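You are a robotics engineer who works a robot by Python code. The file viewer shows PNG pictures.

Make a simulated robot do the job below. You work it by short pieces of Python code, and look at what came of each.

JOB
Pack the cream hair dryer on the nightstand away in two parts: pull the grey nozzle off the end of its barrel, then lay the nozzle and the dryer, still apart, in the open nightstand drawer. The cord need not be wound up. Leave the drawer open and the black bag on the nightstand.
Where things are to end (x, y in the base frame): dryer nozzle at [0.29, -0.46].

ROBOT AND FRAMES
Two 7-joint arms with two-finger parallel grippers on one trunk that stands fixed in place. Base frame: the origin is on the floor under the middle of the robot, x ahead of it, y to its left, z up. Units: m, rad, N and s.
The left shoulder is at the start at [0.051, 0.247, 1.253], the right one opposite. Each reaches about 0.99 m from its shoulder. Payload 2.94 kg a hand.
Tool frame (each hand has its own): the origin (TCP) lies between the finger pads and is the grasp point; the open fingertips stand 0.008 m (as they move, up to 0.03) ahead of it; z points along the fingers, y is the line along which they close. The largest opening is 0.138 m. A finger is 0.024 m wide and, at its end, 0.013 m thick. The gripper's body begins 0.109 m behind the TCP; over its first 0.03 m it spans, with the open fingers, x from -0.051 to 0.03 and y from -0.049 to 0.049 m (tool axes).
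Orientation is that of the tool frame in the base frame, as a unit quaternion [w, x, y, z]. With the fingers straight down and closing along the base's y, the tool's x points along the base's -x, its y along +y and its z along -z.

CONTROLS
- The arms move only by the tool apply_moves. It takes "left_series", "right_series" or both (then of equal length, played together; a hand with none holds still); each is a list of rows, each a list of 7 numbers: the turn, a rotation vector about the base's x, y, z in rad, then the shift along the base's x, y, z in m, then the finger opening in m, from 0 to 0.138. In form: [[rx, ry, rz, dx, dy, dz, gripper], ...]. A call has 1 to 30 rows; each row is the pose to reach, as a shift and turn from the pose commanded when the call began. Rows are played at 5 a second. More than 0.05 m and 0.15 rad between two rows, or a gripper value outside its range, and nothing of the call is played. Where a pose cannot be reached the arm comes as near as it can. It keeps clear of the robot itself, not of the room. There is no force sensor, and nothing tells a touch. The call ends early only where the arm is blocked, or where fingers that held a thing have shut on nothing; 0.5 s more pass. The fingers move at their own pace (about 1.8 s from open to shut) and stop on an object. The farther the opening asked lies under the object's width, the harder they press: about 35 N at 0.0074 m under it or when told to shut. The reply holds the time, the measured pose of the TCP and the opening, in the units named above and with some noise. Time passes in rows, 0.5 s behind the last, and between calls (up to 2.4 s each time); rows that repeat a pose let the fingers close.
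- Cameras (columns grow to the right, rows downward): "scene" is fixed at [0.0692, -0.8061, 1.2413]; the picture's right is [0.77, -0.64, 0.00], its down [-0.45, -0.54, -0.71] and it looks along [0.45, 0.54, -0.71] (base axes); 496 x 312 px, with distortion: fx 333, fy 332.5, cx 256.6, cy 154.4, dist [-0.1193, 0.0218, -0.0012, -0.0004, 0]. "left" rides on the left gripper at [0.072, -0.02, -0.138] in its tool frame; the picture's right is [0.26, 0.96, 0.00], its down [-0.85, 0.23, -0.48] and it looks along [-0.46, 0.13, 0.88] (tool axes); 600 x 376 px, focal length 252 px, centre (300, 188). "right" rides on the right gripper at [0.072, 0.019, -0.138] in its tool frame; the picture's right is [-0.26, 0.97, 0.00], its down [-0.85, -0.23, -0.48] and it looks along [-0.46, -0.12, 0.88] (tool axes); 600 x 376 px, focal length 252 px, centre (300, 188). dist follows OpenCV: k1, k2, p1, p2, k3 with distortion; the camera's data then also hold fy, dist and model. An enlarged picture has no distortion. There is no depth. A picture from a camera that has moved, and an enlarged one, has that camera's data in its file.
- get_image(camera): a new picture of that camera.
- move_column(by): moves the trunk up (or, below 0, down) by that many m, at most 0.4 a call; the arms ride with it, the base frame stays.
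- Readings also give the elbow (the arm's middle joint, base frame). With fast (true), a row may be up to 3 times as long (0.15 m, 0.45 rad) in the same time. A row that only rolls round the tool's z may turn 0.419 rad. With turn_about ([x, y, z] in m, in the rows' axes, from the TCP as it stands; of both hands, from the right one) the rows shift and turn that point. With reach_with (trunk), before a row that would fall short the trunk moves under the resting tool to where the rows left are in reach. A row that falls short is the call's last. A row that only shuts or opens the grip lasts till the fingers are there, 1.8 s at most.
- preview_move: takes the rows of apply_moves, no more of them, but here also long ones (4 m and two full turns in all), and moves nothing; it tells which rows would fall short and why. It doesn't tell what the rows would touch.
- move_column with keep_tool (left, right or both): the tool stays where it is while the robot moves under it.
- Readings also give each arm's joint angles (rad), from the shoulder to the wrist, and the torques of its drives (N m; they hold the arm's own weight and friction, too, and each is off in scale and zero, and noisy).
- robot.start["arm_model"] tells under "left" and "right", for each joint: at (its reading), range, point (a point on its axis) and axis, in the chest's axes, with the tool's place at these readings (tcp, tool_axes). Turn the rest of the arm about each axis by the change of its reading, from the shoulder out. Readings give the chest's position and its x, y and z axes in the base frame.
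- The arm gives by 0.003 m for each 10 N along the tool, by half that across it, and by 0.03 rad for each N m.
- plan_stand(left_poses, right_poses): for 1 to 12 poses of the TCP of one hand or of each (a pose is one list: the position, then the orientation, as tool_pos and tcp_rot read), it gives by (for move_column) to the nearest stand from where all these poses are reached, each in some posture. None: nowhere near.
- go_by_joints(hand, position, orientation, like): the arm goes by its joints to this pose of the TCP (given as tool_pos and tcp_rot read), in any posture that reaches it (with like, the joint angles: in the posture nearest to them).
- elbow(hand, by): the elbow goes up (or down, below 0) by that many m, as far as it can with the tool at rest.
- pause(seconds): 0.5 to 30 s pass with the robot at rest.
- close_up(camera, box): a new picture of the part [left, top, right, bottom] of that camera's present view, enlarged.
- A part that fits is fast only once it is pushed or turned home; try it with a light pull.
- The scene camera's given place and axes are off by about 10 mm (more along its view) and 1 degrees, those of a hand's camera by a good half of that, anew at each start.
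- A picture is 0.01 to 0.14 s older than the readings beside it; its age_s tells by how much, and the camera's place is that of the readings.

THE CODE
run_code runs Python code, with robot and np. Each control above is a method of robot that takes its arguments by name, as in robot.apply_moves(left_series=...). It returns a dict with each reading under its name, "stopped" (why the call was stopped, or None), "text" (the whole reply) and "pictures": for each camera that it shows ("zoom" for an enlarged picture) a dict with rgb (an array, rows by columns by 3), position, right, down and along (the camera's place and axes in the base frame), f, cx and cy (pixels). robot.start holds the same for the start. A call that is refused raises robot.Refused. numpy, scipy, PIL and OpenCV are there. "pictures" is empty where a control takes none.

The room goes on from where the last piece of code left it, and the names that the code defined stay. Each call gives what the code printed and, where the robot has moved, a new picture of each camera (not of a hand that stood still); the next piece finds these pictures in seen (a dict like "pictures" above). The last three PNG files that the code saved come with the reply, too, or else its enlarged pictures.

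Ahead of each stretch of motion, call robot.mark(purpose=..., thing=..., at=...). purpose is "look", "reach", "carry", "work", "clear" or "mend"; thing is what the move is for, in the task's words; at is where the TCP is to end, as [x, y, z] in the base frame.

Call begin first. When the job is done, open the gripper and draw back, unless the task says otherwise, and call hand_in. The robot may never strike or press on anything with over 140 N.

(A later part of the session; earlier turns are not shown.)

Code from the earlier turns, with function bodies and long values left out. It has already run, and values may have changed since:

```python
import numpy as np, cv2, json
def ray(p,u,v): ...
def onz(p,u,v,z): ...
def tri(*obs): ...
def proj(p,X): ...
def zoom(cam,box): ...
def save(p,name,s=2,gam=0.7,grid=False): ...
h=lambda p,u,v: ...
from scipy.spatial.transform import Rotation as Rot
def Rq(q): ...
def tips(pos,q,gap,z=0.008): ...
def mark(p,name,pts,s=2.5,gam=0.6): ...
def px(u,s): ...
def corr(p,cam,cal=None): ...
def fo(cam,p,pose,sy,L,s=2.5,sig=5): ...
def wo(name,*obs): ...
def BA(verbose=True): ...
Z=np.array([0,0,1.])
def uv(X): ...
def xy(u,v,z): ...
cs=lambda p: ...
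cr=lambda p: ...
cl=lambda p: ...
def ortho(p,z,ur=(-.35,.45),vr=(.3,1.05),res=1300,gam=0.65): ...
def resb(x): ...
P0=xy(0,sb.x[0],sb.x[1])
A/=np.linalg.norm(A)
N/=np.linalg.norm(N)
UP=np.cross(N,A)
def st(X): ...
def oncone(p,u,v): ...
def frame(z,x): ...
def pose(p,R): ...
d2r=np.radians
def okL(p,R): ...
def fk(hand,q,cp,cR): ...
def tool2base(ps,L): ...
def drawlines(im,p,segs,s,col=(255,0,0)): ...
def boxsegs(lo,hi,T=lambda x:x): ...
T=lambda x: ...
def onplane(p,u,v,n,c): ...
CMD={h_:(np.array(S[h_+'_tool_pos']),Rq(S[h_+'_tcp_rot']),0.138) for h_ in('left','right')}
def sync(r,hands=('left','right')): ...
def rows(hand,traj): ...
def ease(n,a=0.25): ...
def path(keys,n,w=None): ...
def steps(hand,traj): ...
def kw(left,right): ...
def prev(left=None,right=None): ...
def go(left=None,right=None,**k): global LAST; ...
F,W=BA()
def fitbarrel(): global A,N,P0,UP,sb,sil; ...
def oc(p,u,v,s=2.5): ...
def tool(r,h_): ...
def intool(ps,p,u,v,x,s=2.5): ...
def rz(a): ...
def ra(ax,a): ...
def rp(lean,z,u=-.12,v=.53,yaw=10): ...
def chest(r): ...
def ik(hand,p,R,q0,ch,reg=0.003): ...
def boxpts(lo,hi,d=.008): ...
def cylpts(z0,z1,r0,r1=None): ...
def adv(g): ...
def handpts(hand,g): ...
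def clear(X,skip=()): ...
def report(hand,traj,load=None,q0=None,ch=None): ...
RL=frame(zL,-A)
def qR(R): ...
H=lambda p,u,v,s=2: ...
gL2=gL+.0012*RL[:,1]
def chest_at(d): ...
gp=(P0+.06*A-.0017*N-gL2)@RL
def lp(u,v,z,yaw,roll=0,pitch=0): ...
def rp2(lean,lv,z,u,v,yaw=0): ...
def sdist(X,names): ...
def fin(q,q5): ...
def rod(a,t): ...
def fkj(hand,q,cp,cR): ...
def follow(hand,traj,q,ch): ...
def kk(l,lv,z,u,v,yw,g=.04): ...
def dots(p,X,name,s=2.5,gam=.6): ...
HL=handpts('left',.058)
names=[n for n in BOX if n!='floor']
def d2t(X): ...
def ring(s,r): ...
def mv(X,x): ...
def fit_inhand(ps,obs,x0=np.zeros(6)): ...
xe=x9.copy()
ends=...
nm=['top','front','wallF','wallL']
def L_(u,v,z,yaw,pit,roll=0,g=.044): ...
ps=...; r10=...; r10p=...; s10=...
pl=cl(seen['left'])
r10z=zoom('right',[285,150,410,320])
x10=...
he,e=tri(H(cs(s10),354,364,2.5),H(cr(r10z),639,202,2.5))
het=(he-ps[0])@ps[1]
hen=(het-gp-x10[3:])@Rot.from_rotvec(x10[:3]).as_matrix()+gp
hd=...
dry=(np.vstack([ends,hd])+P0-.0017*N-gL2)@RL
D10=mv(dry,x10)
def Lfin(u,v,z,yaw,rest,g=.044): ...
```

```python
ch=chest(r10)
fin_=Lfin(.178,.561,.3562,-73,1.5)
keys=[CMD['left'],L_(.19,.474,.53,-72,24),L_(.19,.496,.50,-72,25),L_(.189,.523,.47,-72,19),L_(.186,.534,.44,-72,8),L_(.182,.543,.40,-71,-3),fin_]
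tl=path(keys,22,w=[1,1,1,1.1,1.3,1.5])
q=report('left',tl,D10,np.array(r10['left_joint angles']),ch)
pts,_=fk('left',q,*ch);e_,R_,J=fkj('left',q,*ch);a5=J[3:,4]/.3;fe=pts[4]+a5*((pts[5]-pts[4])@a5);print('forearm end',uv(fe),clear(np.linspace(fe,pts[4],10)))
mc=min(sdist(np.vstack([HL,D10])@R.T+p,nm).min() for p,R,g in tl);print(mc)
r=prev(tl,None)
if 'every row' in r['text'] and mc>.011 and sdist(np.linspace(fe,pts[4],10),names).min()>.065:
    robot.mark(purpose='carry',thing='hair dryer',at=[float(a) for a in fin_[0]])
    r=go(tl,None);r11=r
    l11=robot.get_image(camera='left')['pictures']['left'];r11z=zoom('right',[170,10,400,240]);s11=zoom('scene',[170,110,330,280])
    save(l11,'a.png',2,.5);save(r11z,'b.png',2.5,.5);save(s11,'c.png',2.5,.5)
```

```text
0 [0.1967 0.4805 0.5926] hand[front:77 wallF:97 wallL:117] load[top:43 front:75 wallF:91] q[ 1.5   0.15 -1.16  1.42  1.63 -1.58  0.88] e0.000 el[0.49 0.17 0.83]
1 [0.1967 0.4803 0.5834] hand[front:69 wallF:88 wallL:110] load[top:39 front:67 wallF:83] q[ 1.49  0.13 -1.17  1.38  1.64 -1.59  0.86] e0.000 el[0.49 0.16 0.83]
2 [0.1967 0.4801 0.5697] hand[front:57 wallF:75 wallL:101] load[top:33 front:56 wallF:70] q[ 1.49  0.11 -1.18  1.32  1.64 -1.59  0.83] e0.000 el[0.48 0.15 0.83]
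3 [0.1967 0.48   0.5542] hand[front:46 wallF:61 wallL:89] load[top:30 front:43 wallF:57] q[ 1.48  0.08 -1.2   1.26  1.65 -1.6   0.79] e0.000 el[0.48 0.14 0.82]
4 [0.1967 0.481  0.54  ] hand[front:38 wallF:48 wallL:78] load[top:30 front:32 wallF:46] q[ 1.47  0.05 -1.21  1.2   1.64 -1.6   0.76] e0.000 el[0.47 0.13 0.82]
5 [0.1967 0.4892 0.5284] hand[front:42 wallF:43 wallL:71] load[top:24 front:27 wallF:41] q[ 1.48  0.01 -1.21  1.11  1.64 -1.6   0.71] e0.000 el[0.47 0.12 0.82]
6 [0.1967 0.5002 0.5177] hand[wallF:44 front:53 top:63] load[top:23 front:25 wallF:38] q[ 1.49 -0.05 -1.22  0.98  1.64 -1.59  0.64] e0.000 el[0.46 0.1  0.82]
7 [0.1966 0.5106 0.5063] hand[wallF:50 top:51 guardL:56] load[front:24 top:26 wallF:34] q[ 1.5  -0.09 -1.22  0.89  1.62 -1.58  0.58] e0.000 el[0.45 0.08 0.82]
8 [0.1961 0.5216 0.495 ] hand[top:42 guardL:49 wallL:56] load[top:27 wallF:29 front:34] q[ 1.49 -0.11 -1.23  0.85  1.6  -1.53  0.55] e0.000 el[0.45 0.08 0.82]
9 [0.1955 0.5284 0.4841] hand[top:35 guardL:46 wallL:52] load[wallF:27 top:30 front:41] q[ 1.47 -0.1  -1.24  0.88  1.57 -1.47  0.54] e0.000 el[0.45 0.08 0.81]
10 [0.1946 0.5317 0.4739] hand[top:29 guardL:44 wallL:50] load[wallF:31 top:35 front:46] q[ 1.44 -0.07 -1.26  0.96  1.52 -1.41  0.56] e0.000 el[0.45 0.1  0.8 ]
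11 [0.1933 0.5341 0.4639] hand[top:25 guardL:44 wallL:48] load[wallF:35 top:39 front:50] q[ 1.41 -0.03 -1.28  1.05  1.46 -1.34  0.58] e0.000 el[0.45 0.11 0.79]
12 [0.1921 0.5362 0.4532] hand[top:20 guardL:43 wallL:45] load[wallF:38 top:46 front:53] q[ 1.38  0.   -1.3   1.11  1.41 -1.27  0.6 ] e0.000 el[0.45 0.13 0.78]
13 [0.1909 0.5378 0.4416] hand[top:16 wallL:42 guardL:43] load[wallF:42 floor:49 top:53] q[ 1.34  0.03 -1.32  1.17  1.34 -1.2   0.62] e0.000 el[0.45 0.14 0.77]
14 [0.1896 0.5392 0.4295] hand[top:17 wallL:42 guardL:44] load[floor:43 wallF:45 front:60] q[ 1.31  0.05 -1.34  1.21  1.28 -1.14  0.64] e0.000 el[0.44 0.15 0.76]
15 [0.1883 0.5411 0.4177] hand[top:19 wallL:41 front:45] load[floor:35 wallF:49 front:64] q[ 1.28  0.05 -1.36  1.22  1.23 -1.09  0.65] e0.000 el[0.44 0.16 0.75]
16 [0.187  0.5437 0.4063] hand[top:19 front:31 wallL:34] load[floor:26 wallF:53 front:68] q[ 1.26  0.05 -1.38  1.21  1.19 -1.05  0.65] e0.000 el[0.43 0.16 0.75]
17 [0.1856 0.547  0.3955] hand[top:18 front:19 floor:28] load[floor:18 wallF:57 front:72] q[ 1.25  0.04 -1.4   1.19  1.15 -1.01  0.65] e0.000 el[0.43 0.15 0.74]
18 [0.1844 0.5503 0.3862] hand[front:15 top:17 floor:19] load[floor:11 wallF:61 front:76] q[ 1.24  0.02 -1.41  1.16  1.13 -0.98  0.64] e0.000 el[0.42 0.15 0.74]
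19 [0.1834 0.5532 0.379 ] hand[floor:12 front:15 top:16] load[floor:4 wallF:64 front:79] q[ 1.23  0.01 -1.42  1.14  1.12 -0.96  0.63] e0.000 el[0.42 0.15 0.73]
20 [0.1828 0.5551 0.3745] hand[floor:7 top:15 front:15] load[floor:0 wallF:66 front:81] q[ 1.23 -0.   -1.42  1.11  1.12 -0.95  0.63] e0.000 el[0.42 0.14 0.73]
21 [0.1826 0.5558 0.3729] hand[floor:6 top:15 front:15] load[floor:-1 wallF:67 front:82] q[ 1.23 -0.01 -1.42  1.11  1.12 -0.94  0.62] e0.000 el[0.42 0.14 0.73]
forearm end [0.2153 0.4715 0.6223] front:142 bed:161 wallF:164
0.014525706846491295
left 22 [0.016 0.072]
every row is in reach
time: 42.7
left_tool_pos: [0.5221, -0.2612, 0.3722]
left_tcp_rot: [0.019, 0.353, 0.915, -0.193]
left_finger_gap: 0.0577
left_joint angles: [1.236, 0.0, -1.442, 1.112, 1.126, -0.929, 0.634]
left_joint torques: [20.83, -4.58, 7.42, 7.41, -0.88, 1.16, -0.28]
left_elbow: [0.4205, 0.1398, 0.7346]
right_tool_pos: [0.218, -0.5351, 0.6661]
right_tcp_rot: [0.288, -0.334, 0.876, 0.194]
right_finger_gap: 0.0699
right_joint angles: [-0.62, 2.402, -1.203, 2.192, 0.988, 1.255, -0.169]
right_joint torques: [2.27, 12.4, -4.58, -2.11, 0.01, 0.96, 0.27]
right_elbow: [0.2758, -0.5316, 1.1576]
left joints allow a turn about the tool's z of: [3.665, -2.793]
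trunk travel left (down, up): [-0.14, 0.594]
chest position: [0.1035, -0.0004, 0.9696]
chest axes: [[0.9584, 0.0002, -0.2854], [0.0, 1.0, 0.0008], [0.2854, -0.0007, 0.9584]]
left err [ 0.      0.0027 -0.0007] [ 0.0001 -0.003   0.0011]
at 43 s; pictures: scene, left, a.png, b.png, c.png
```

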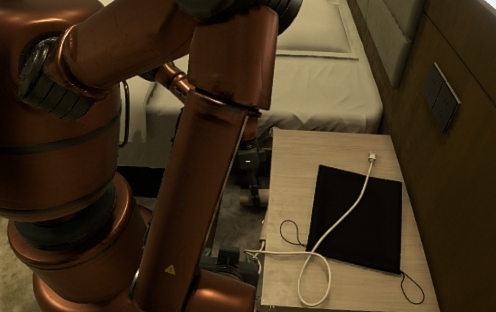

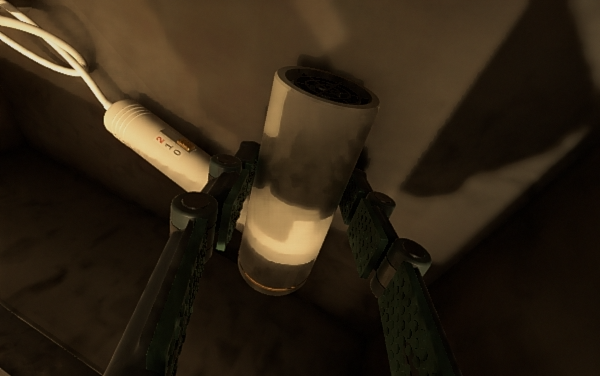

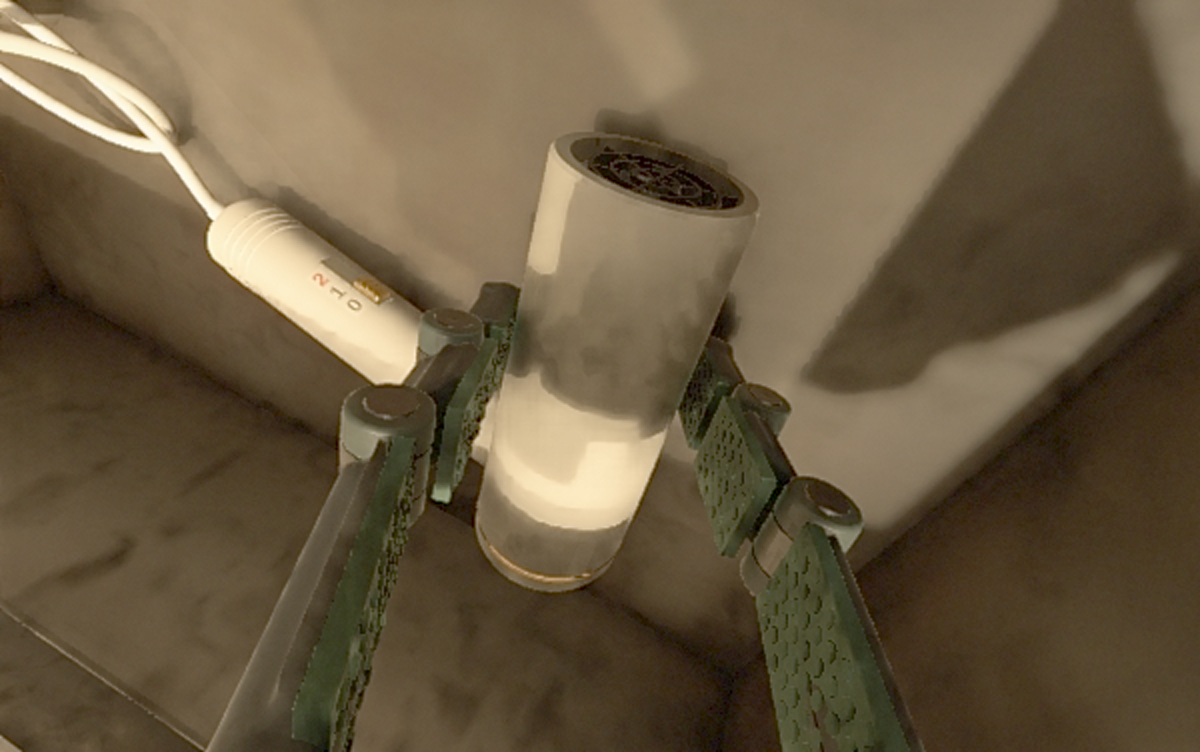

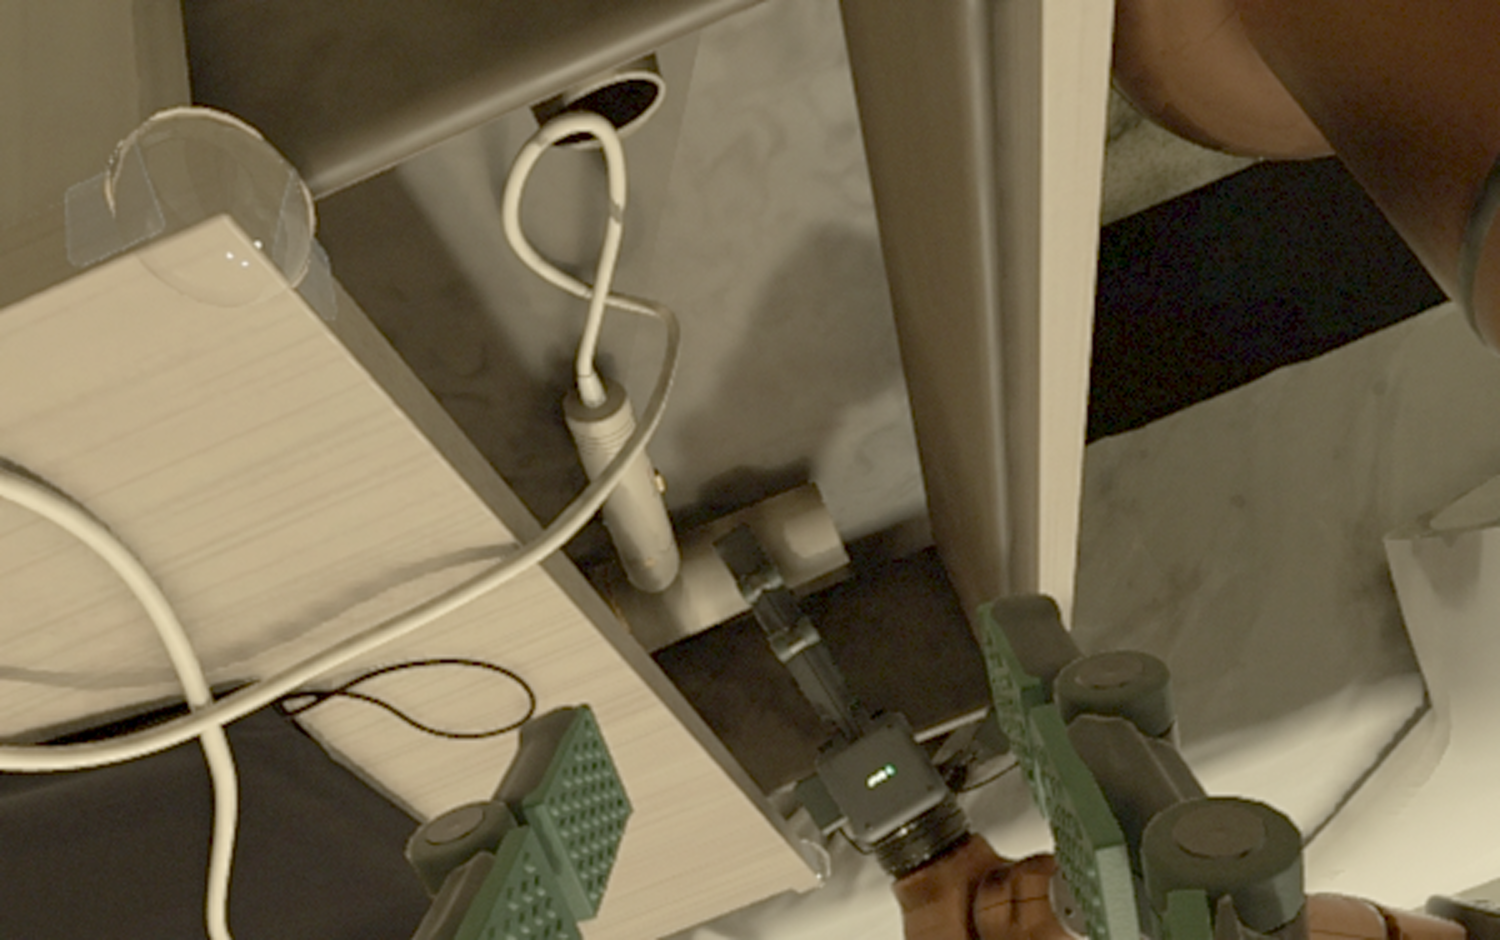

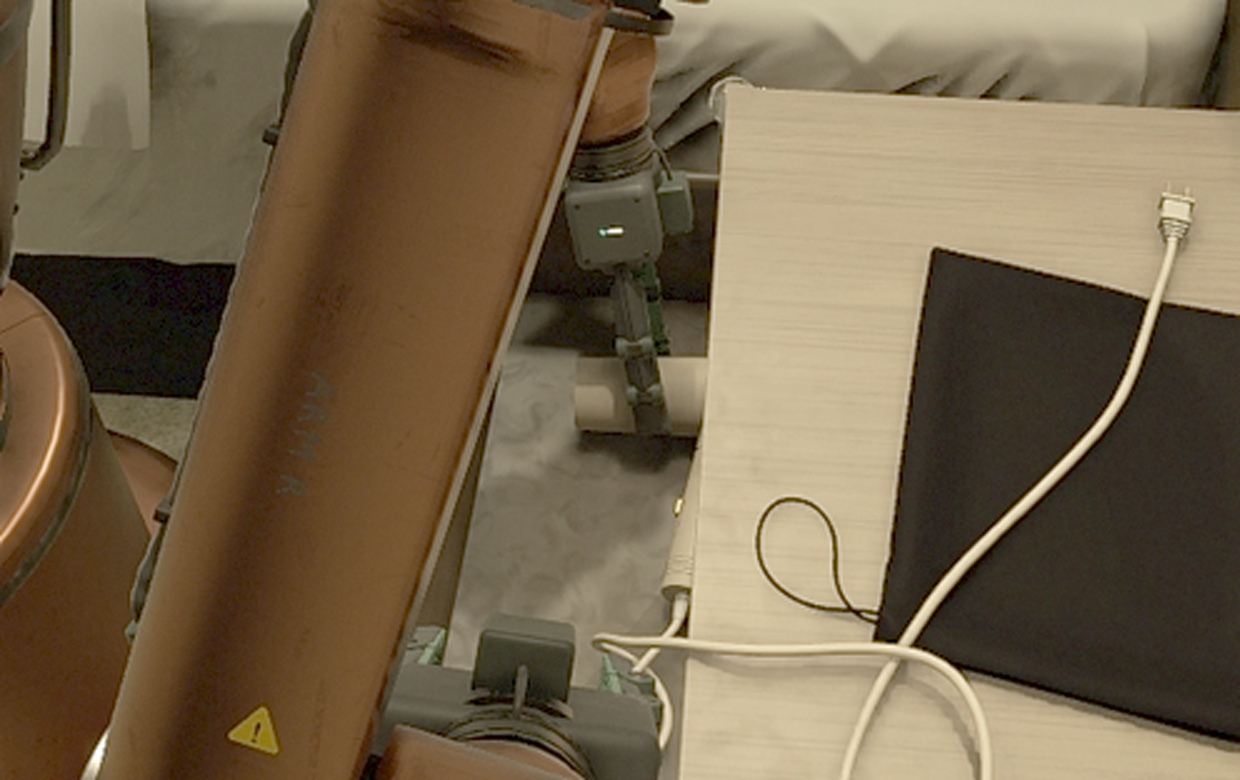

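```python
p,R,_=CMD['left'];g=.078
p1=p+.001*Z
Rv=rz(-60)@ra(A,-8)@RL
keys=[(p1,R,g),(p1-.042*R[:,2],R,g),(xy(.203,.535,.53),R,g),(xy(.21,.50,.66),R,.09)]
tl=[(p1,R,g)]+path(keys,13,w=[1.2,1.8,2])
report('left',tl)
mc=min(sdist(handpts('left',g_)@R_.T+p_,nm).min() for p_,R_,g_ in tl);print(mc)
r=prev(tl,None)
if 'every row' in r['text'] and mc>.011:
    robot.mark(purpose='clear',thing='hair dryer',at=[float(a) for a in tl[-1][0]])
    r=go(tl,None);r12=r
    l12=robot.get_image(camera='left')['pictures']['left'];r12z=zoom('right',[170,10,400,240]);s12=zoom('scene',[170,110,470,312])
    save(l12,'a.png',2,.5);save(r12z,'b.png',2.5,.5);save(s12,'c.png',2.5,.6)
```

```text
0 [0.1826 0.5558 0.3739] hand[floor:5 top:14 front:16]
1 [0.1842 0.5551 0.3762] hand[floor:7 top:15 front:16]
2 [0.1886 0.5532 0.3842] hand[floor:15 front:15 top:16]
3 [0.1938 0.5503 0.3989] hand[front:19 top:19 wallL:25]
4 [0.1972 0.5472 0.4184] hand[wallL:22 top:23 front:35]
5 [0.1993 0.5442 0.4454] hand[wallL:25 top:36 guardL:51]
6 [0.2008 0.5411 0.4781] hand[wallL:34 top:44 guardL:61]
7 [0.2021 0.5375 0.512 ] hand[top:45 wallL:47 guardL:66]
8 [0.2037 0.5327 0.5433] hand[top:51 wallL:66 guardL:72]
9 [0.2054 0.5262 0.5739] hand[top:60 guardL:79 wallL:85]
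10 [0.207  0.518  0.6044] hand[top:80 guardL:94 wallL:110]
11 [0.2085 0.5093 0.6327] hand[top:105 guardL:112 front:129]
12 [0.2096 0.5025 0.6528] hand[top:125 guardL:126 front:141]
13 [0.21 0.5  0.66] hand[guardL:131 top:132 front:146]
0.014252525133490115
left 14 [0.034 0.   ]
every row is in reach
time: 46.1
left_tool_pos: [0.5019, -0.2033, 0.6604]
left_tcp_rot: [0.017, 0.354, 0.915, -0.195]
left_finger_gap: 0.0888
left_joint angles: [1.482, 0.37, -1.164, 1.908, 1.29, -1.358, 1.03]
left_joint torques: [21.24, 1.31, 9.45, 4.38, -0.84, 0.86, -0.42]
left_elbow: [0.503, 0.2471, 0.8491]
right_tool_pos: [0.2191, -0.5346, 0.6659]
right_tcp_rot: [0.288, -0.334, 0.876, 0.194]
right_finger_gap: 0.0699
right_joint angles: [-0.62, 2.403, -1.206, 2.194, 0.986, 1.258, -0.171]
right_joint torques: [2.42, 12.78, -4.64, -1.57, 0.1, 0.93, 0.18]
right_elbow: [0.2728, -0.5309, 1.153]
left joints allow a turn about the tool's z of: [4.014, -2.269]
trunk travel left (down, up): [-0.14, 0.594]
chest position: [0.1033, -0.0007, 0.9691]
chest axes: [[0.9582, 0.0001, -0.2861], [0.0, 1.0, 0.0004], [0.2861, -0.0004, 0.9582]]
left err [-0.0001  0.0018  0.0004] [-0.0021  0.0017 -0.0016]
at 46 s; pictures: scene, left, a.png, b.png, c.png
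```

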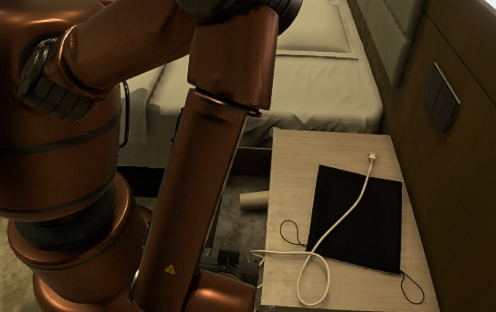

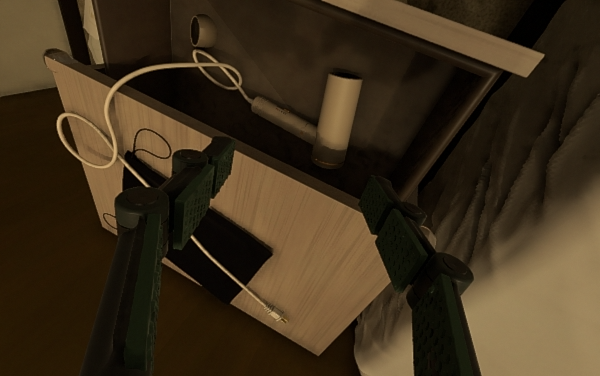

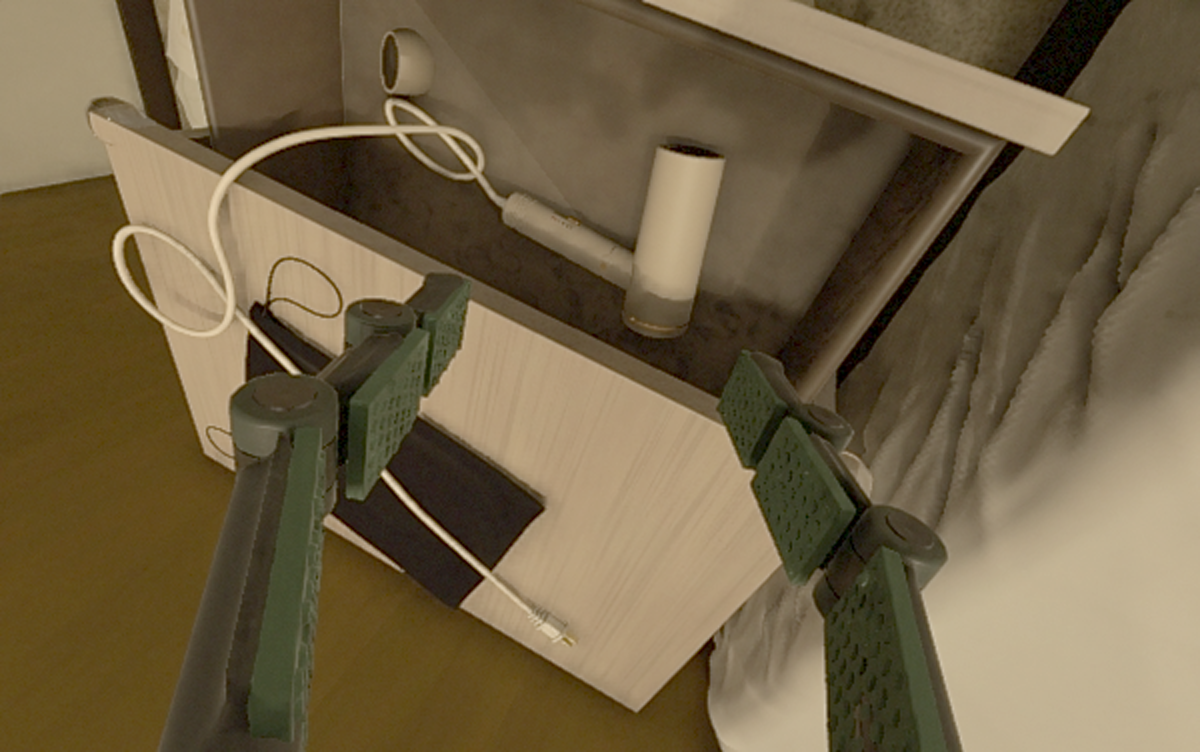

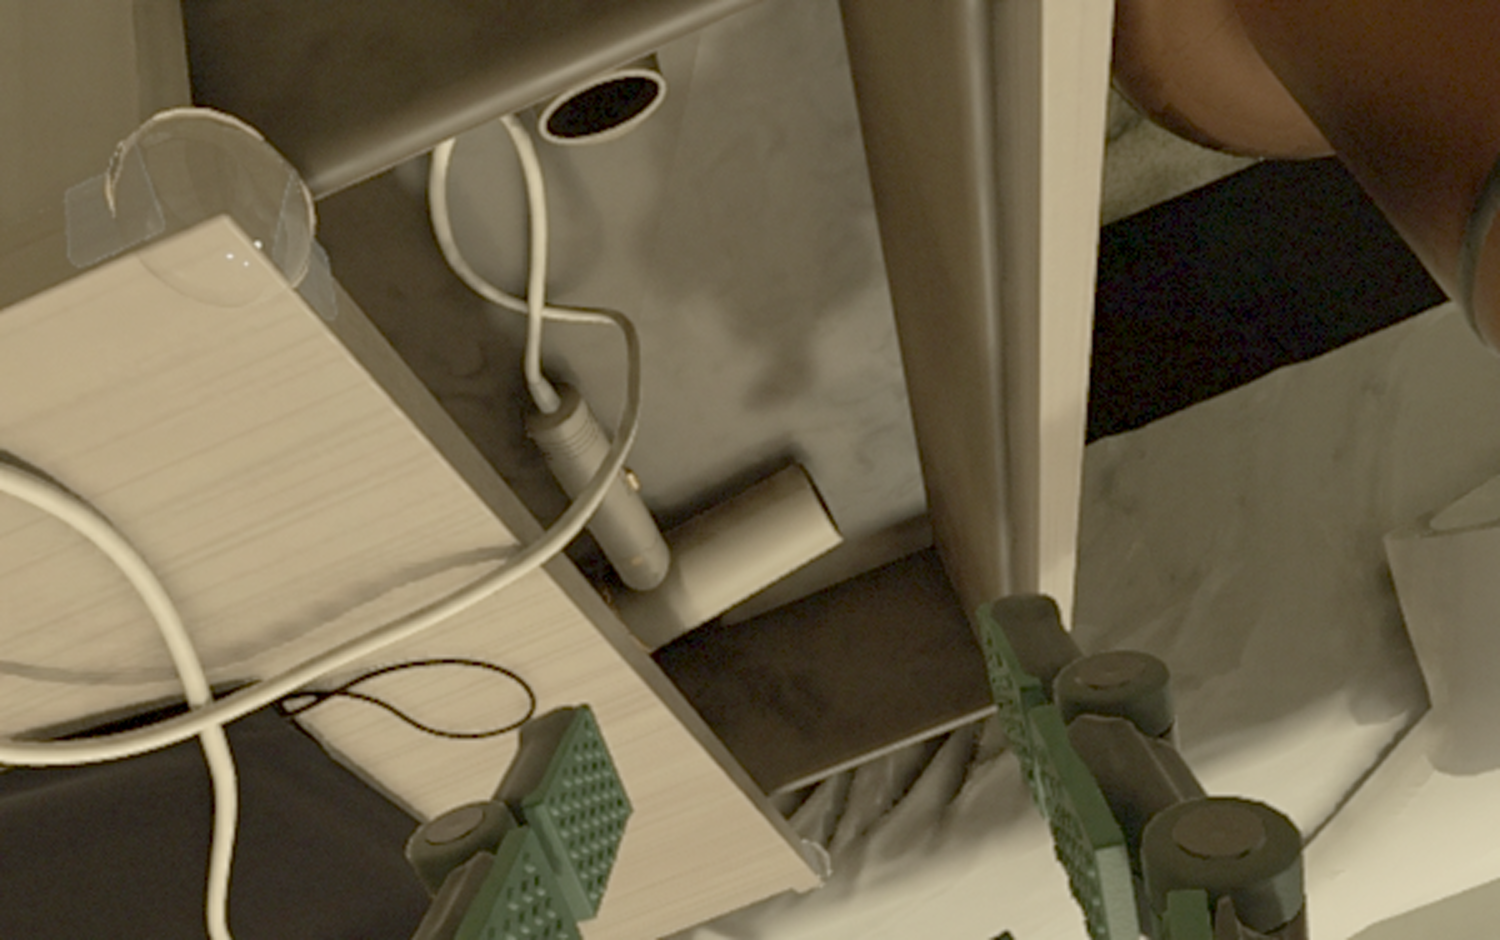

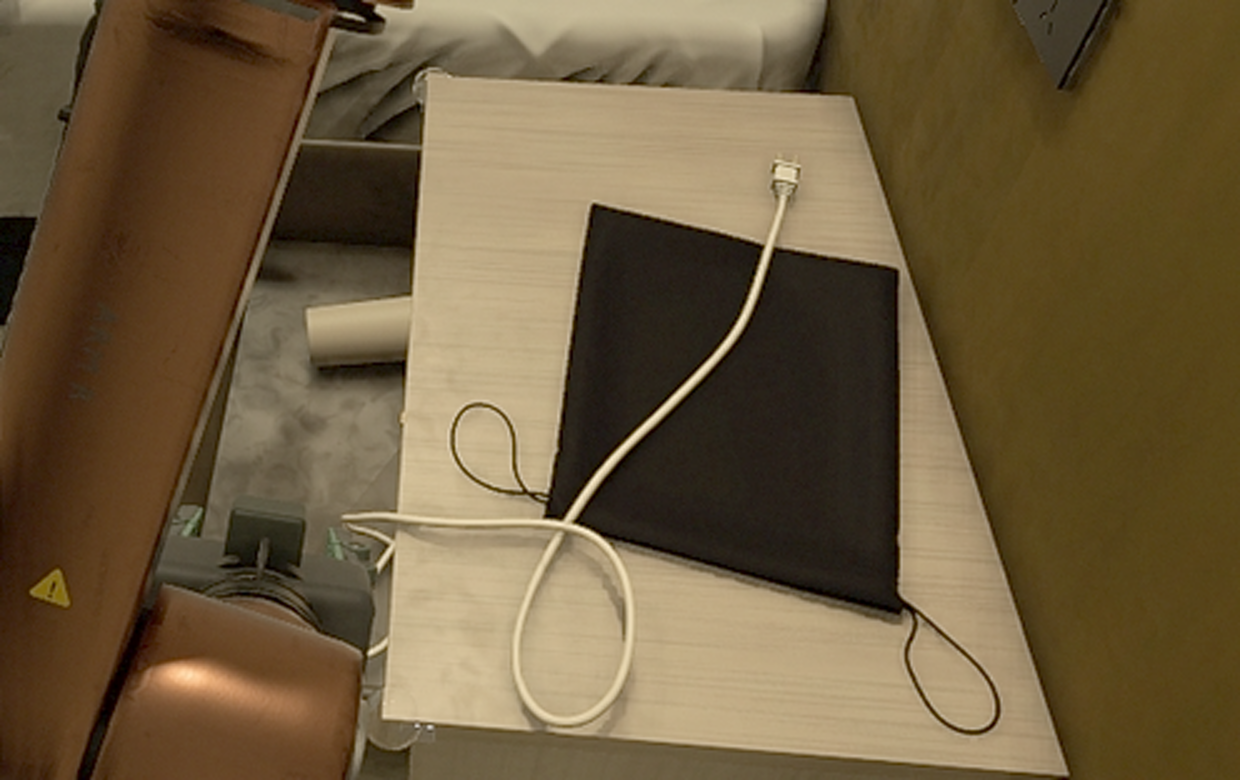

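```python
la=zoom('left',[170,0,330,150]);ra_=zoom('right',[200,10,300,150]);ra2=zoom('right',[170,10,400,240])
print('nozzle tip centre',tri(H(cl(l12),389.5,64),H(cr(r12z),602,107,2.5)))
print('drawer corner now',uv(onz(cl(l12),1054/2,155/2,.49)),'start',uv(W['Fi']))
print('bag corner now',uv(onz(cl(l12),545/2,508/2,.5266)),'start',uv(W['bag2']))
print('barrel front',uv(tri(H(cl(l12),690,150),H(cr(r12z),821,503,2.5))[0]),'handle end',uv(tri(H(cl(l12),507,206),H(cr(r12z),553,407,2.5))[0]))
print('picture change',np.abs(cv2.GaussianBlur(ra2['rgb'].astype(float)-r12z['rgb'],(0,0),2)).max())
save(la,'a.png',2.5,.55);save(ra_,'b.png',2.5,.55)
```

```text
nozzle tip centre (array([ 0.2877, -0.4611,  0.3506]), [0.0016, 0.0016])
drawer corner now [0.3277 0.4181 0.49  ] start [0.3269 0.4187 0.49  ]
bag corner now [0.1808 0.7502 0.5266] start [0.1814 0.7467 0.5266]
barrel front [0.1599 0.5005 0.3513] handle end [0.0103 0.61   0.344 ]
picture change 3.690464782663022
at 46 s; pictures: a.png, b.png
```

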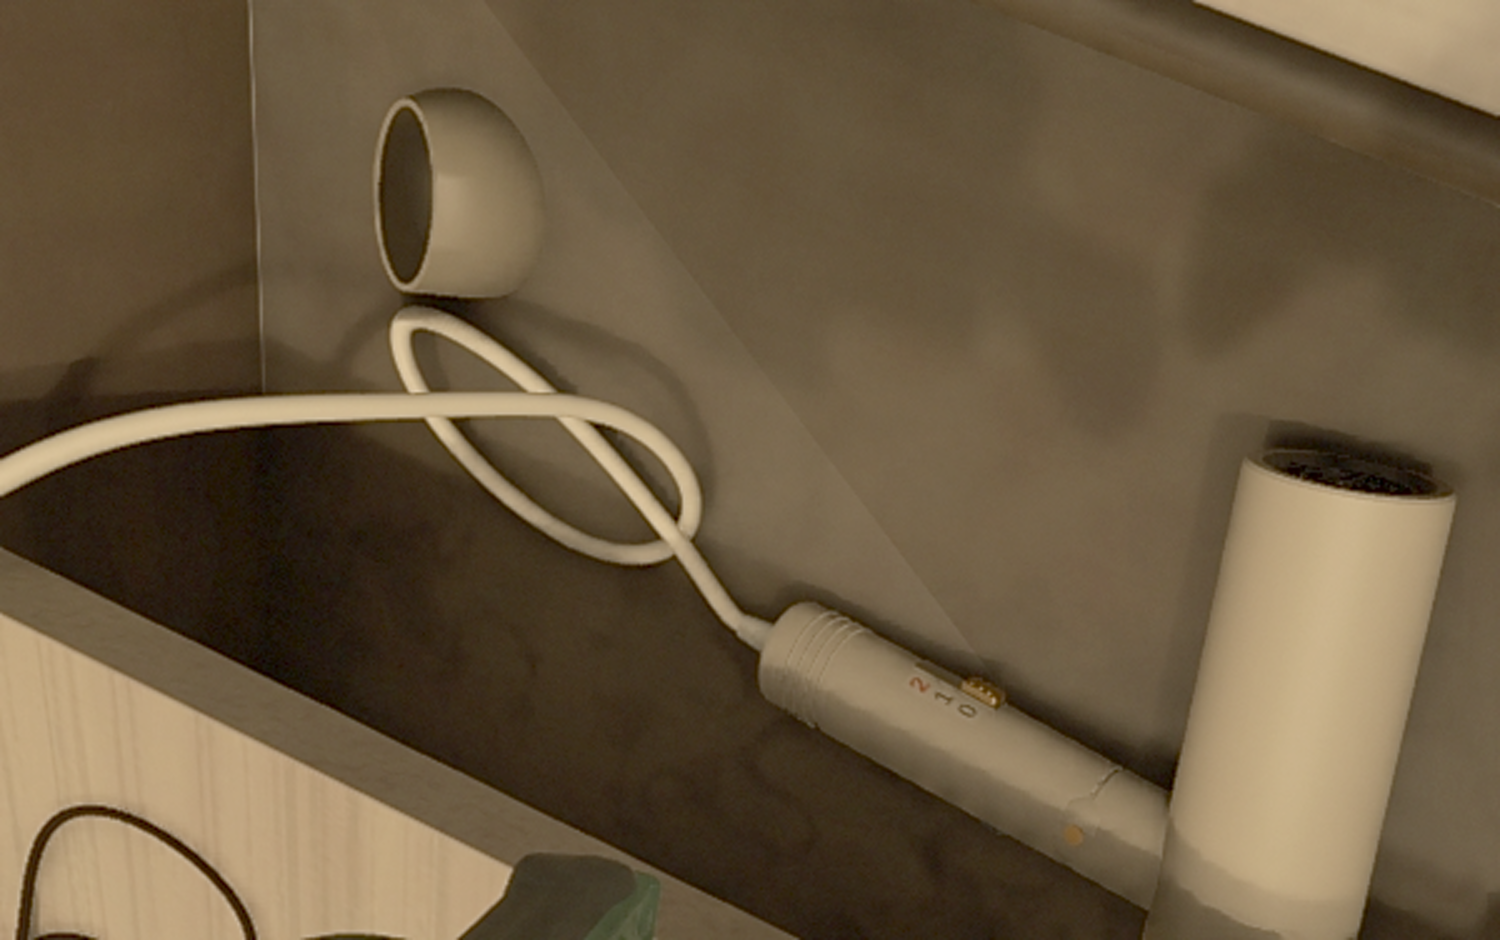

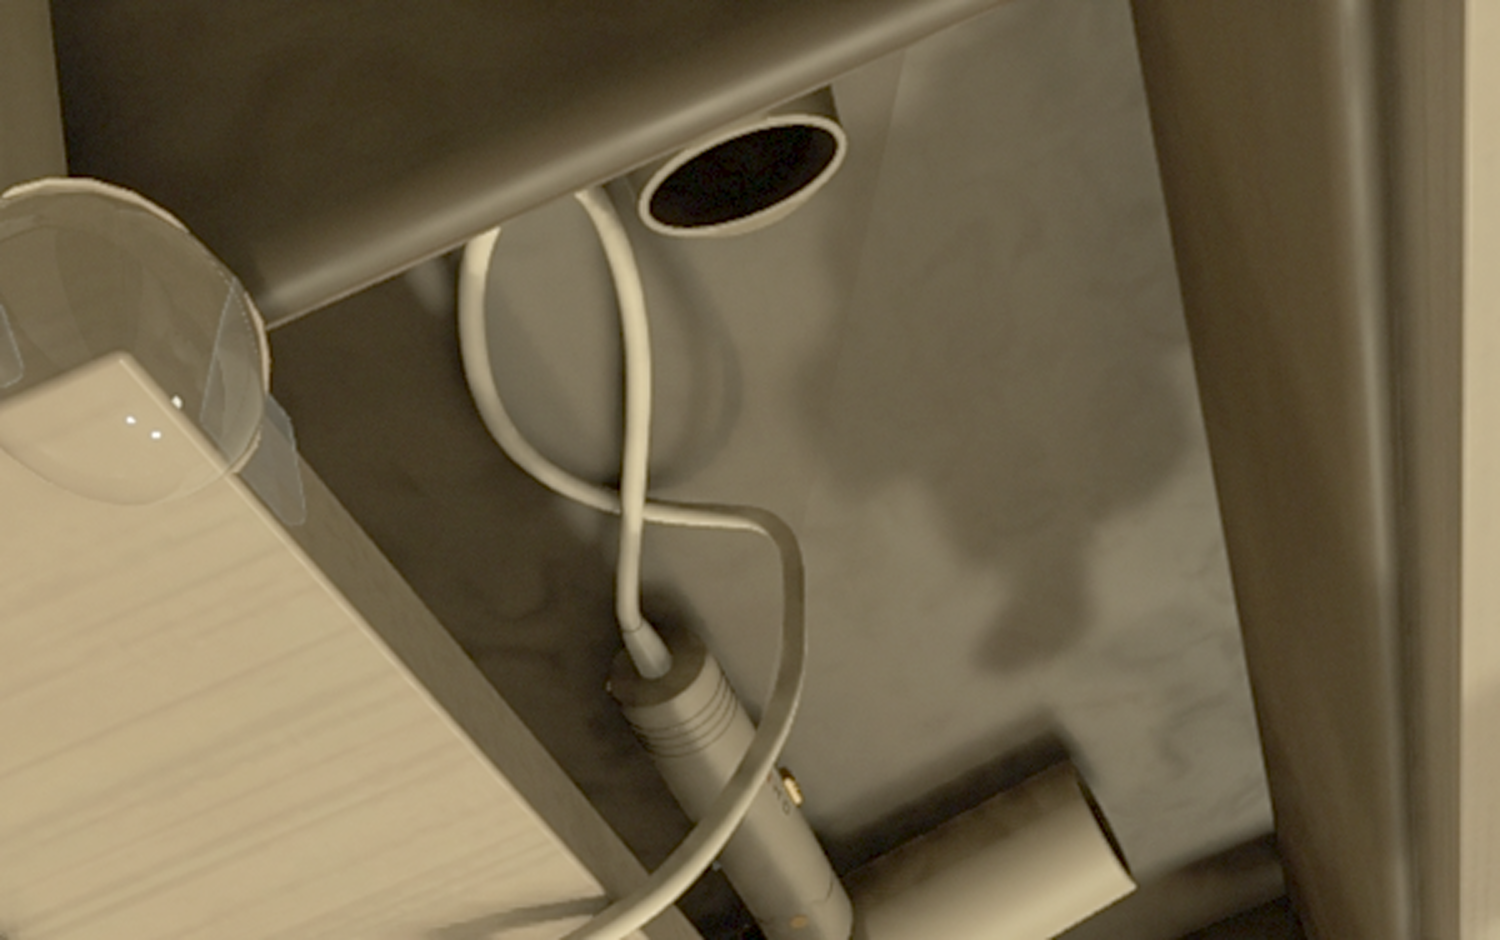

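Request:
hand_in()

```text
Handed in.
```

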